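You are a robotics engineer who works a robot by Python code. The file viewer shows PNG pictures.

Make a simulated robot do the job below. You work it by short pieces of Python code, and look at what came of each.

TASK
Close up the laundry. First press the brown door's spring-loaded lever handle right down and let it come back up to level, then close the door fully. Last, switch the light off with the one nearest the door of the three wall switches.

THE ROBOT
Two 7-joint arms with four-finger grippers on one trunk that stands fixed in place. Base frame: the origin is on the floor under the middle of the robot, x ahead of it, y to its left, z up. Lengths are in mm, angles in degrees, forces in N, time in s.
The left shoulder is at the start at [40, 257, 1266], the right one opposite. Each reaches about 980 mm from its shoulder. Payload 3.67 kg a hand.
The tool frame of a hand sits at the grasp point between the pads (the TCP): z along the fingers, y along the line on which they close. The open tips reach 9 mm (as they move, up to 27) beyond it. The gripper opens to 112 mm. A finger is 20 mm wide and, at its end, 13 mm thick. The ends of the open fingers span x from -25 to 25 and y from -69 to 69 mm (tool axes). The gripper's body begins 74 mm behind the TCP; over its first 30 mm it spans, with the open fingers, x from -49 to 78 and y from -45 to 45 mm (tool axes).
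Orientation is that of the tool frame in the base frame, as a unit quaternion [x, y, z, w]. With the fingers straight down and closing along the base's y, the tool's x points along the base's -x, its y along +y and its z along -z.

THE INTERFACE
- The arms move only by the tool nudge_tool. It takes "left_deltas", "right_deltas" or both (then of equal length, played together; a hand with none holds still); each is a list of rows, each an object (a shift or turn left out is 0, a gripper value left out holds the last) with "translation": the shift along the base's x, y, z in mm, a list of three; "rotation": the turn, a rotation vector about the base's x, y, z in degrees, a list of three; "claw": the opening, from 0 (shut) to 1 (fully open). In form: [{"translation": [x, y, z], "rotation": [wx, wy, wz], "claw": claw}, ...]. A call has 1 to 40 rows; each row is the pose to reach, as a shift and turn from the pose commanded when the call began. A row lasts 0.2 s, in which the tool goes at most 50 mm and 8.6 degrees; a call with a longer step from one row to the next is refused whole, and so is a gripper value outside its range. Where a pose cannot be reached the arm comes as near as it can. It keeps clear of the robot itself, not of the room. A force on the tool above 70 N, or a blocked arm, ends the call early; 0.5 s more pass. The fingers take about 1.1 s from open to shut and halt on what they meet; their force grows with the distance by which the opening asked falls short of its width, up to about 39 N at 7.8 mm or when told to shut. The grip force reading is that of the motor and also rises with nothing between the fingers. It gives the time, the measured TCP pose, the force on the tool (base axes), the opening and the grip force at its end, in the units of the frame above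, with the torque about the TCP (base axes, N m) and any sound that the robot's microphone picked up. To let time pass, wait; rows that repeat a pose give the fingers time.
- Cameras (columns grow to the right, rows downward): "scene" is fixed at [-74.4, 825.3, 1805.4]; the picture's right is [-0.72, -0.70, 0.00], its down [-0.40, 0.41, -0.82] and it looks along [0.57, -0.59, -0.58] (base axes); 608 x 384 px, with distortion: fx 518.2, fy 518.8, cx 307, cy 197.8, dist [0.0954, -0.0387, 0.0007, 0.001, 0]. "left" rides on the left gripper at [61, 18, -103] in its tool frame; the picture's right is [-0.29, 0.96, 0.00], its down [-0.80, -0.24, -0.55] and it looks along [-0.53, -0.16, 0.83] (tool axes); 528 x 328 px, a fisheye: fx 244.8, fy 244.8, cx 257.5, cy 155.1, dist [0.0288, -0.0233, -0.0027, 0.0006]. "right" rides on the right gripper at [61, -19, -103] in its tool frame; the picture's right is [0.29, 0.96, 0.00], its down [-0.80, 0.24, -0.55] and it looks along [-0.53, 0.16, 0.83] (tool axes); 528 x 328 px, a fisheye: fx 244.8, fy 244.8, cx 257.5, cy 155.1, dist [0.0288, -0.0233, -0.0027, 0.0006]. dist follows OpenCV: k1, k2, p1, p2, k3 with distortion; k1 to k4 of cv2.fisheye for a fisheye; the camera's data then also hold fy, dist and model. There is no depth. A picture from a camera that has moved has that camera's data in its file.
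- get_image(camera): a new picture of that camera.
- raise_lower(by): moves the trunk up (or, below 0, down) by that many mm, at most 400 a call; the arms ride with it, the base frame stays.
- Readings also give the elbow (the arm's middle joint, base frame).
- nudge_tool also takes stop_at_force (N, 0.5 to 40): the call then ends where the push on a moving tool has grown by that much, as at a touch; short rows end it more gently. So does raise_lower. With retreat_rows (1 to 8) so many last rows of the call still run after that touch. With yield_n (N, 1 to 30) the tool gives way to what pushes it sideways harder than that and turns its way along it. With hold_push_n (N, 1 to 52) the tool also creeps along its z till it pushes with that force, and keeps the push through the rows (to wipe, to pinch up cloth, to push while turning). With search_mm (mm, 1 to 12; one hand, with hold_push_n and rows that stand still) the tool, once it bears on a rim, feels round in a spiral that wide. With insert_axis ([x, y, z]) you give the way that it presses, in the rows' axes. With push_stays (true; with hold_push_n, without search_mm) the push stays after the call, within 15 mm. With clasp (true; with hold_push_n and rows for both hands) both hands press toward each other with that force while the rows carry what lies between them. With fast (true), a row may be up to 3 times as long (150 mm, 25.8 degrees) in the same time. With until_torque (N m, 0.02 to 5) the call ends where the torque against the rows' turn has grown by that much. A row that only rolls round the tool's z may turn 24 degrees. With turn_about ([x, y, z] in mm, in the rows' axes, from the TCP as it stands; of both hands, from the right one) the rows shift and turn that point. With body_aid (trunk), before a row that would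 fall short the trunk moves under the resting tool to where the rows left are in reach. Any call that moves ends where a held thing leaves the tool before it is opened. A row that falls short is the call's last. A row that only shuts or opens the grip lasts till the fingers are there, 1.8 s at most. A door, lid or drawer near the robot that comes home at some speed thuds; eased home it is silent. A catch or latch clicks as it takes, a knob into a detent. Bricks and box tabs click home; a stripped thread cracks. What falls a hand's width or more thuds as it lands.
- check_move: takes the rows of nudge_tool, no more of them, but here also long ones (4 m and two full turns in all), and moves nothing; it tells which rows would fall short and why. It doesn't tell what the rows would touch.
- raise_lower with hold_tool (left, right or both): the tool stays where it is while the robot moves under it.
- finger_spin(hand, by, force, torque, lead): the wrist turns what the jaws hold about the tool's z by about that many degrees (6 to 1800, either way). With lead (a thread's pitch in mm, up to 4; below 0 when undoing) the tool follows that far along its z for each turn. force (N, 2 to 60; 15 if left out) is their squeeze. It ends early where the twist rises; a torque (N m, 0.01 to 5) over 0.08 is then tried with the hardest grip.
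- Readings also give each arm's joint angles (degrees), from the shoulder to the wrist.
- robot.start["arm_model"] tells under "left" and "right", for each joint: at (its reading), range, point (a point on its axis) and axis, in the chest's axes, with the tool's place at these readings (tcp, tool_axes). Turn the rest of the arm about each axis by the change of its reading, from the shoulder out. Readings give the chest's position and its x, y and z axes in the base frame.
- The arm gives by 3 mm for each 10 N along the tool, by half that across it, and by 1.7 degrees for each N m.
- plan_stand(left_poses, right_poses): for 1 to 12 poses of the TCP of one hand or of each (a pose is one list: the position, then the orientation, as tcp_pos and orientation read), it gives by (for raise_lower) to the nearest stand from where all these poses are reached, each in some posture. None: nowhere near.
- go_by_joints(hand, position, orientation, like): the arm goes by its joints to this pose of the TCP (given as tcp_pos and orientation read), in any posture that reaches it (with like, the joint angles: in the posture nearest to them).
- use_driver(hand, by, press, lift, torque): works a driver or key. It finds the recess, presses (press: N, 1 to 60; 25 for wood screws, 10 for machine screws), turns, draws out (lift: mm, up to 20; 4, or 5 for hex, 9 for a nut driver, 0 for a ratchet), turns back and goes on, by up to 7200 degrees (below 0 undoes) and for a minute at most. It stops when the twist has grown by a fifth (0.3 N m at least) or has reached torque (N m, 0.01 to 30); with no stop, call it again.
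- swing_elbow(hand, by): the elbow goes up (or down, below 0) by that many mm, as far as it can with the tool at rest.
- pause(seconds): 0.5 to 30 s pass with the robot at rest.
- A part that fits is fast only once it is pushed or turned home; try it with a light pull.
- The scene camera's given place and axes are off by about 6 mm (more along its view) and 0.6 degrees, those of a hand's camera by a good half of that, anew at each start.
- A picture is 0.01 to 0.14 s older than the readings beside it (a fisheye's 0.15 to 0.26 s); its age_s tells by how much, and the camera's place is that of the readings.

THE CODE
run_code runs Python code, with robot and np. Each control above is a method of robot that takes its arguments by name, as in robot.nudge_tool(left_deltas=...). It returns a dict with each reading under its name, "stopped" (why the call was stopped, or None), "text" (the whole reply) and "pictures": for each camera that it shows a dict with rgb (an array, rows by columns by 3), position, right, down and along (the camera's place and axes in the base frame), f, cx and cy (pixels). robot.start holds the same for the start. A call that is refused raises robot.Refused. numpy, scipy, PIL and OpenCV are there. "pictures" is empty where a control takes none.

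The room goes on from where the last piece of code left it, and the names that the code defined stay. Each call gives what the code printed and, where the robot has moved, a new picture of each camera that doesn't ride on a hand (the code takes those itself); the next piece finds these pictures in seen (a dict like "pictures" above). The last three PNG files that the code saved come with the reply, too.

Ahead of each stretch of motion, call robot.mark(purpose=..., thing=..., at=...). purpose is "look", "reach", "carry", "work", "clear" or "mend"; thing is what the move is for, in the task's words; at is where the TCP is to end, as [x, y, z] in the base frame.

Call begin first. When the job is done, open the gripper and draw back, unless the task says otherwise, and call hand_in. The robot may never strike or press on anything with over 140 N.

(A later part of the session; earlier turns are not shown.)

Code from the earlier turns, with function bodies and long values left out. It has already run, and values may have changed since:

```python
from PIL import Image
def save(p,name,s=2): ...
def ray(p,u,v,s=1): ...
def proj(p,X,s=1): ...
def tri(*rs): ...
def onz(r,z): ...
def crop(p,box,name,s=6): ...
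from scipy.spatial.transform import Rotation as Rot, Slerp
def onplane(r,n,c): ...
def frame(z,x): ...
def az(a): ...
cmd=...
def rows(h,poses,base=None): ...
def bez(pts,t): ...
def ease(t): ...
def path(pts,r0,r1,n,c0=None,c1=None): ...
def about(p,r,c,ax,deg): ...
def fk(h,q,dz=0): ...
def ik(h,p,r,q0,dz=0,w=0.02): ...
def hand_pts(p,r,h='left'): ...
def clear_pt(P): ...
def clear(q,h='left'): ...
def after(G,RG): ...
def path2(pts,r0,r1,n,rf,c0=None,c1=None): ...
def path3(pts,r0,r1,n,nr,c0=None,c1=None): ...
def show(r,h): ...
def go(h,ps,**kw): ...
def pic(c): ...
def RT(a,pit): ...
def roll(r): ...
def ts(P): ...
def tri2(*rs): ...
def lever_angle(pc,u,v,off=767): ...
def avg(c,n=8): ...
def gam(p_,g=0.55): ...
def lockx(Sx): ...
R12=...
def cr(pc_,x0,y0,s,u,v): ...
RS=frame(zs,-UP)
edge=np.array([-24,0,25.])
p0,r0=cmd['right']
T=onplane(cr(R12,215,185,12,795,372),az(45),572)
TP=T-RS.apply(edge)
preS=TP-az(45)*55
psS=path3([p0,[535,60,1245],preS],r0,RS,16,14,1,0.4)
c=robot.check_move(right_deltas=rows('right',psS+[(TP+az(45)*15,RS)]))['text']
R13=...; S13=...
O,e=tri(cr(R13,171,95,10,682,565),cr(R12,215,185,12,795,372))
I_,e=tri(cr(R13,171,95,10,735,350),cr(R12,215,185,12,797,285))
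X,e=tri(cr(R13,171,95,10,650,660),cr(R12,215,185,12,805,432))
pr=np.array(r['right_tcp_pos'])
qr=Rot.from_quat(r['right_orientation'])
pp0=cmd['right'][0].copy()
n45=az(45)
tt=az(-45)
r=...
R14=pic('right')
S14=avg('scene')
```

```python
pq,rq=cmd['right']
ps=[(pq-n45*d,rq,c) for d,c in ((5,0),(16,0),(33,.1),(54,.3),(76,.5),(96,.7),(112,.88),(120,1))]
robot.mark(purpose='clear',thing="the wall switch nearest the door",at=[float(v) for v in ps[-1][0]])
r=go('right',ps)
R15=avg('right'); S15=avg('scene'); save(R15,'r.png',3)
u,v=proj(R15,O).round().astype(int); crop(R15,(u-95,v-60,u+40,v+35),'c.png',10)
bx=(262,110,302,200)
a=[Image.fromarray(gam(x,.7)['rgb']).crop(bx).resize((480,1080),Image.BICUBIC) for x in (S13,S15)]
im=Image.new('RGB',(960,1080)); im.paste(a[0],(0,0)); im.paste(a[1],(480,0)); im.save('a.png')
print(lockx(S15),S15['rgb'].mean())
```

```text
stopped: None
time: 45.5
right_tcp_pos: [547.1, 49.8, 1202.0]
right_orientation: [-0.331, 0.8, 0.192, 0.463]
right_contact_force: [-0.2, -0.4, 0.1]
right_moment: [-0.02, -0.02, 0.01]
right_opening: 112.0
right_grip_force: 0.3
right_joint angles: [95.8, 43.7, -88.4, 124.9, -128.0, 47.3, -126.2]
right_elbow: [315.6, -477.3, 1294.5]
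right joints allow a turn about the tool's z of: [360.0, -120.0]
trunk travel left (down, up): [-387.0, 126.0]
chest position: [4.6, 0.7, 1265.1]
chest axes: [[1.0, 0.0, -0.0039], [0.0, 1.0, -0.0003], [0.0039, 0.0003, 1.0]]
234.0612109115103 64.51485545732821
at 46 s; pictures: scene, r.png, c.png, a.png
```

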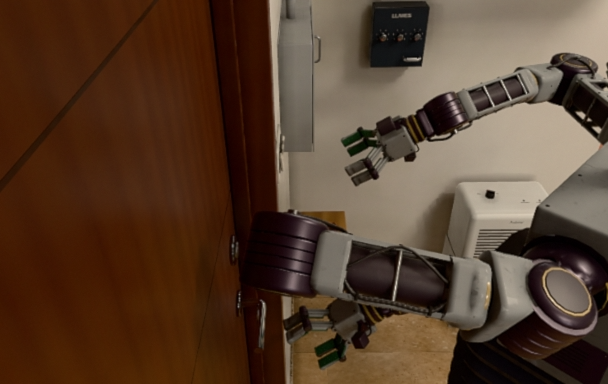

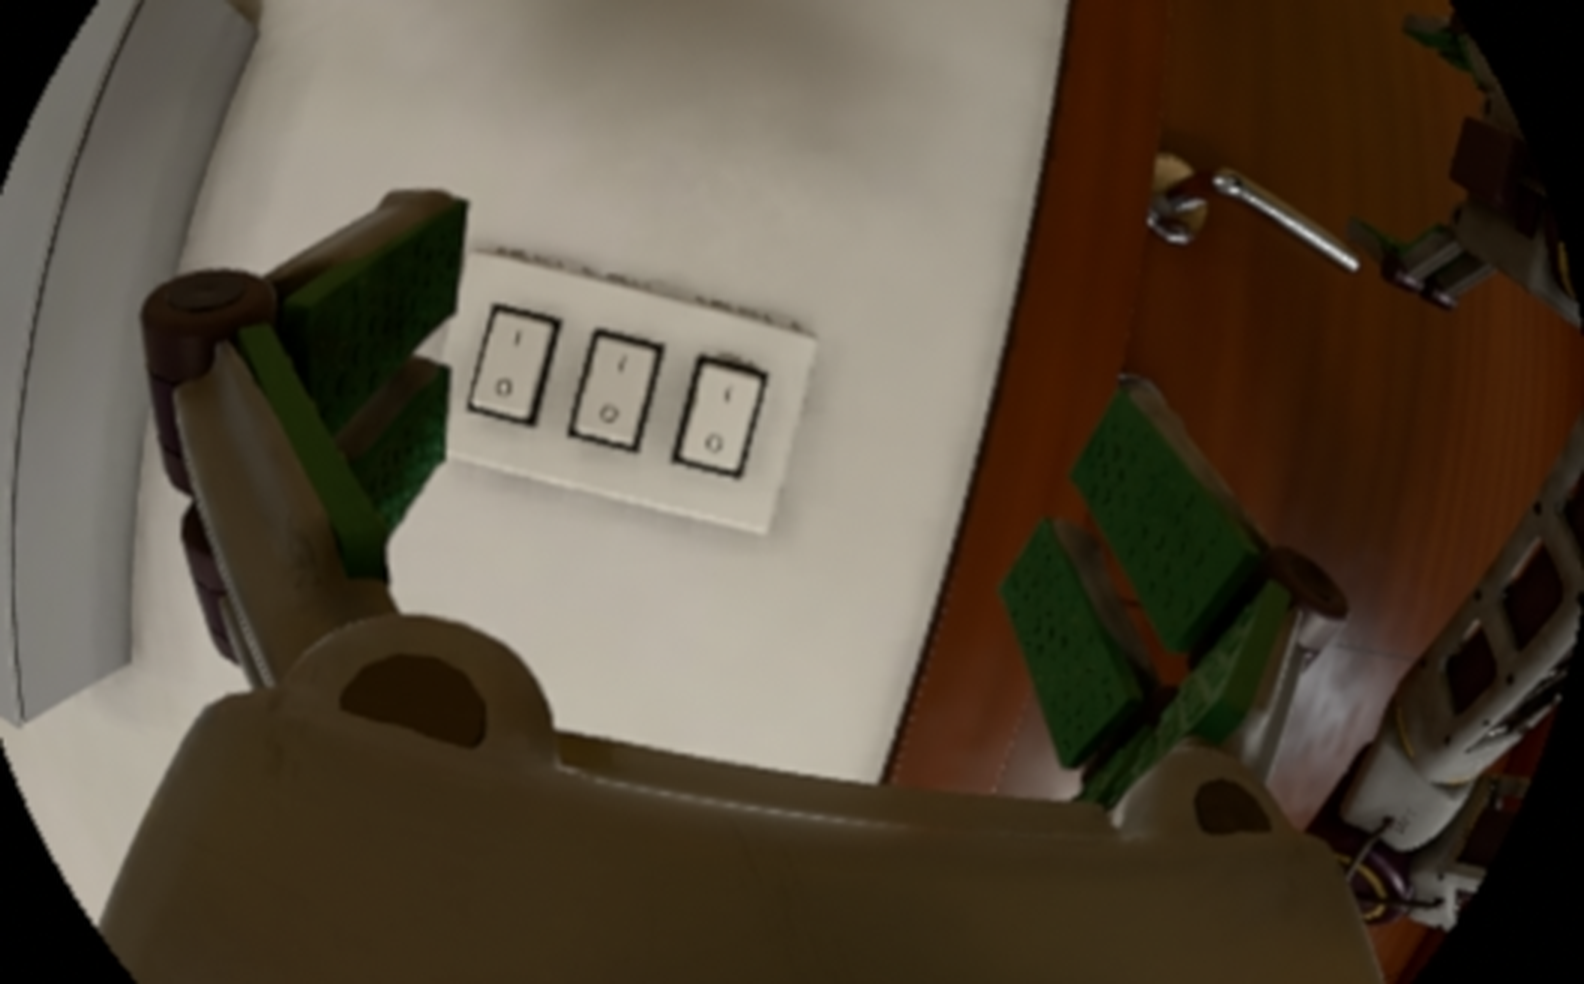

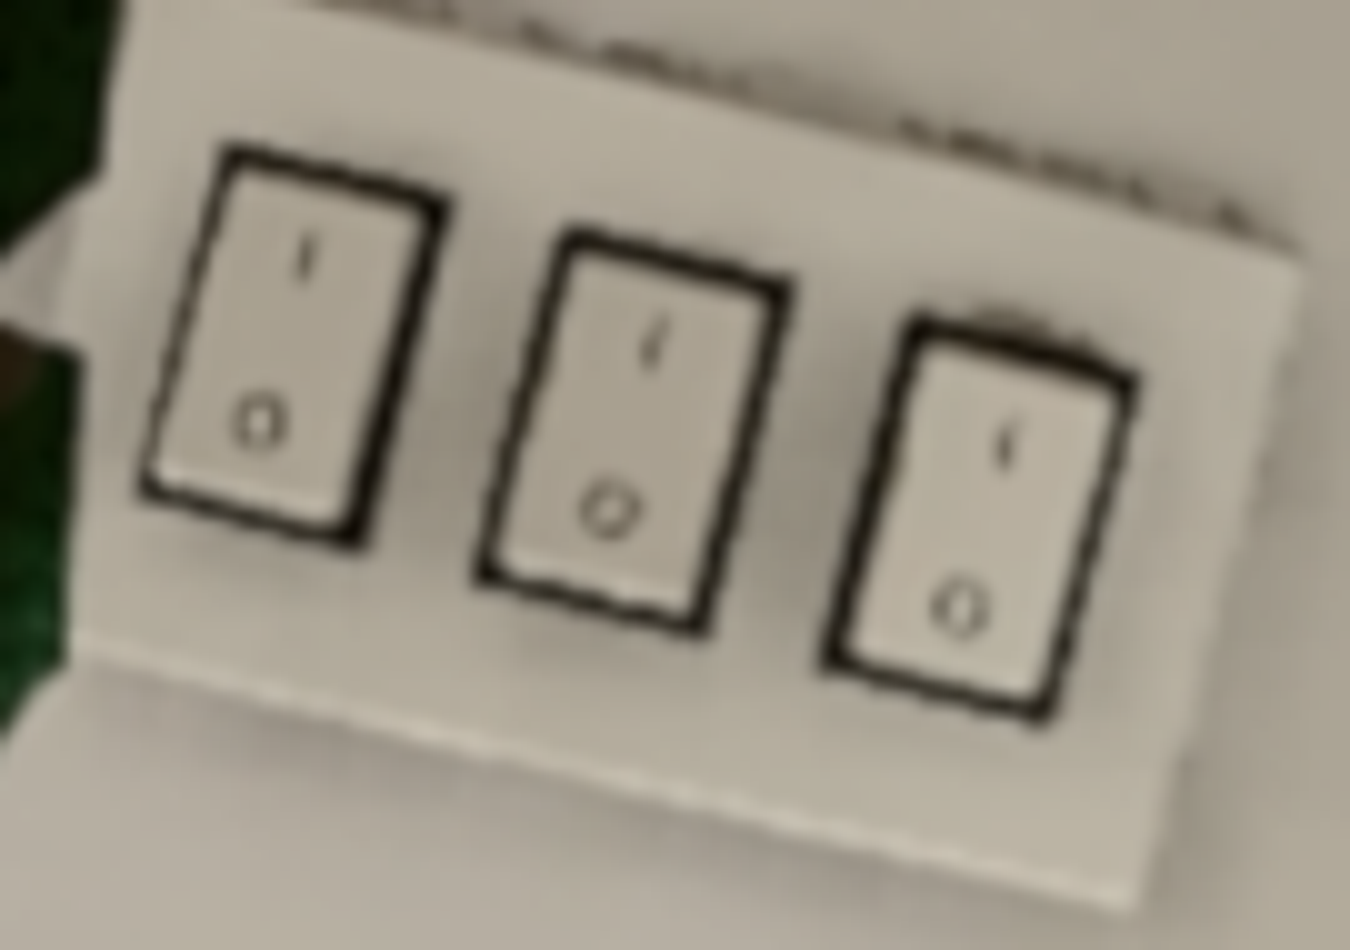

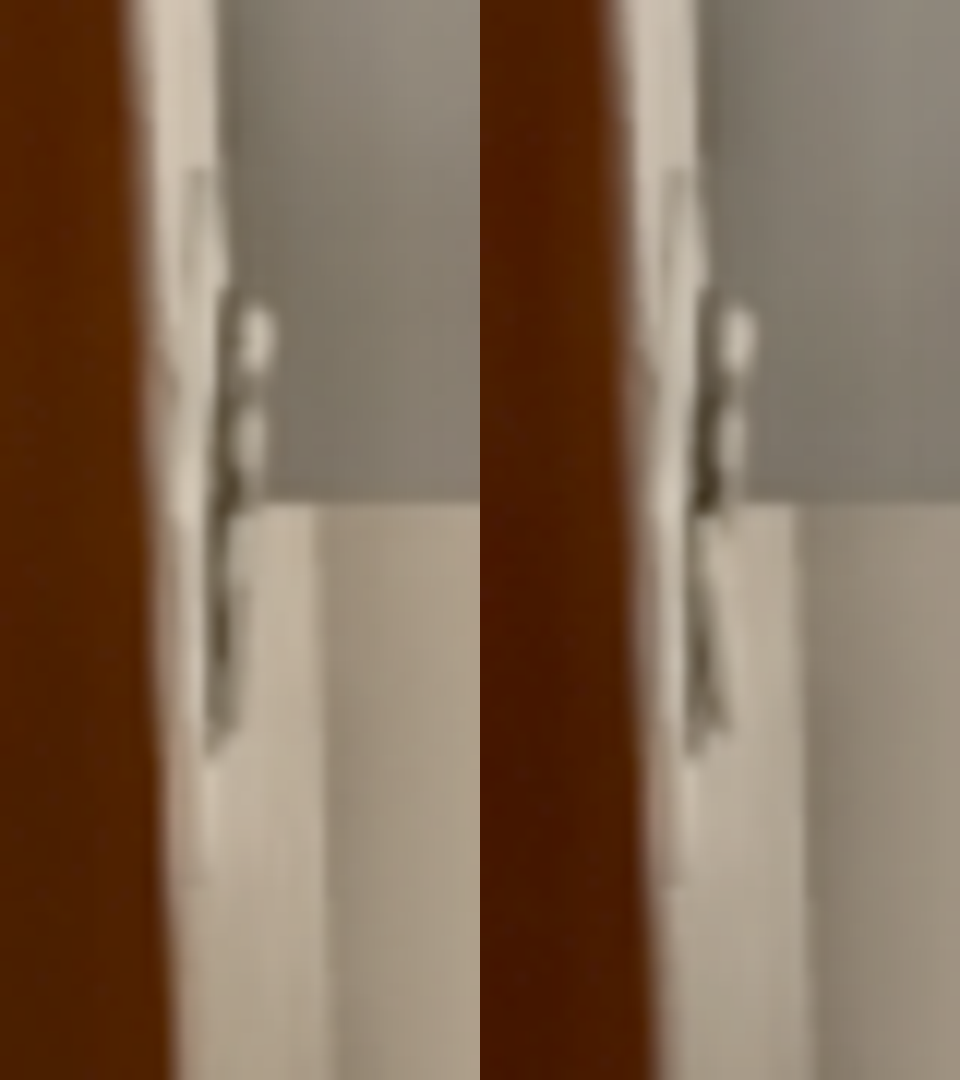

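Request:
hand_in()

```text
Handed in.
```

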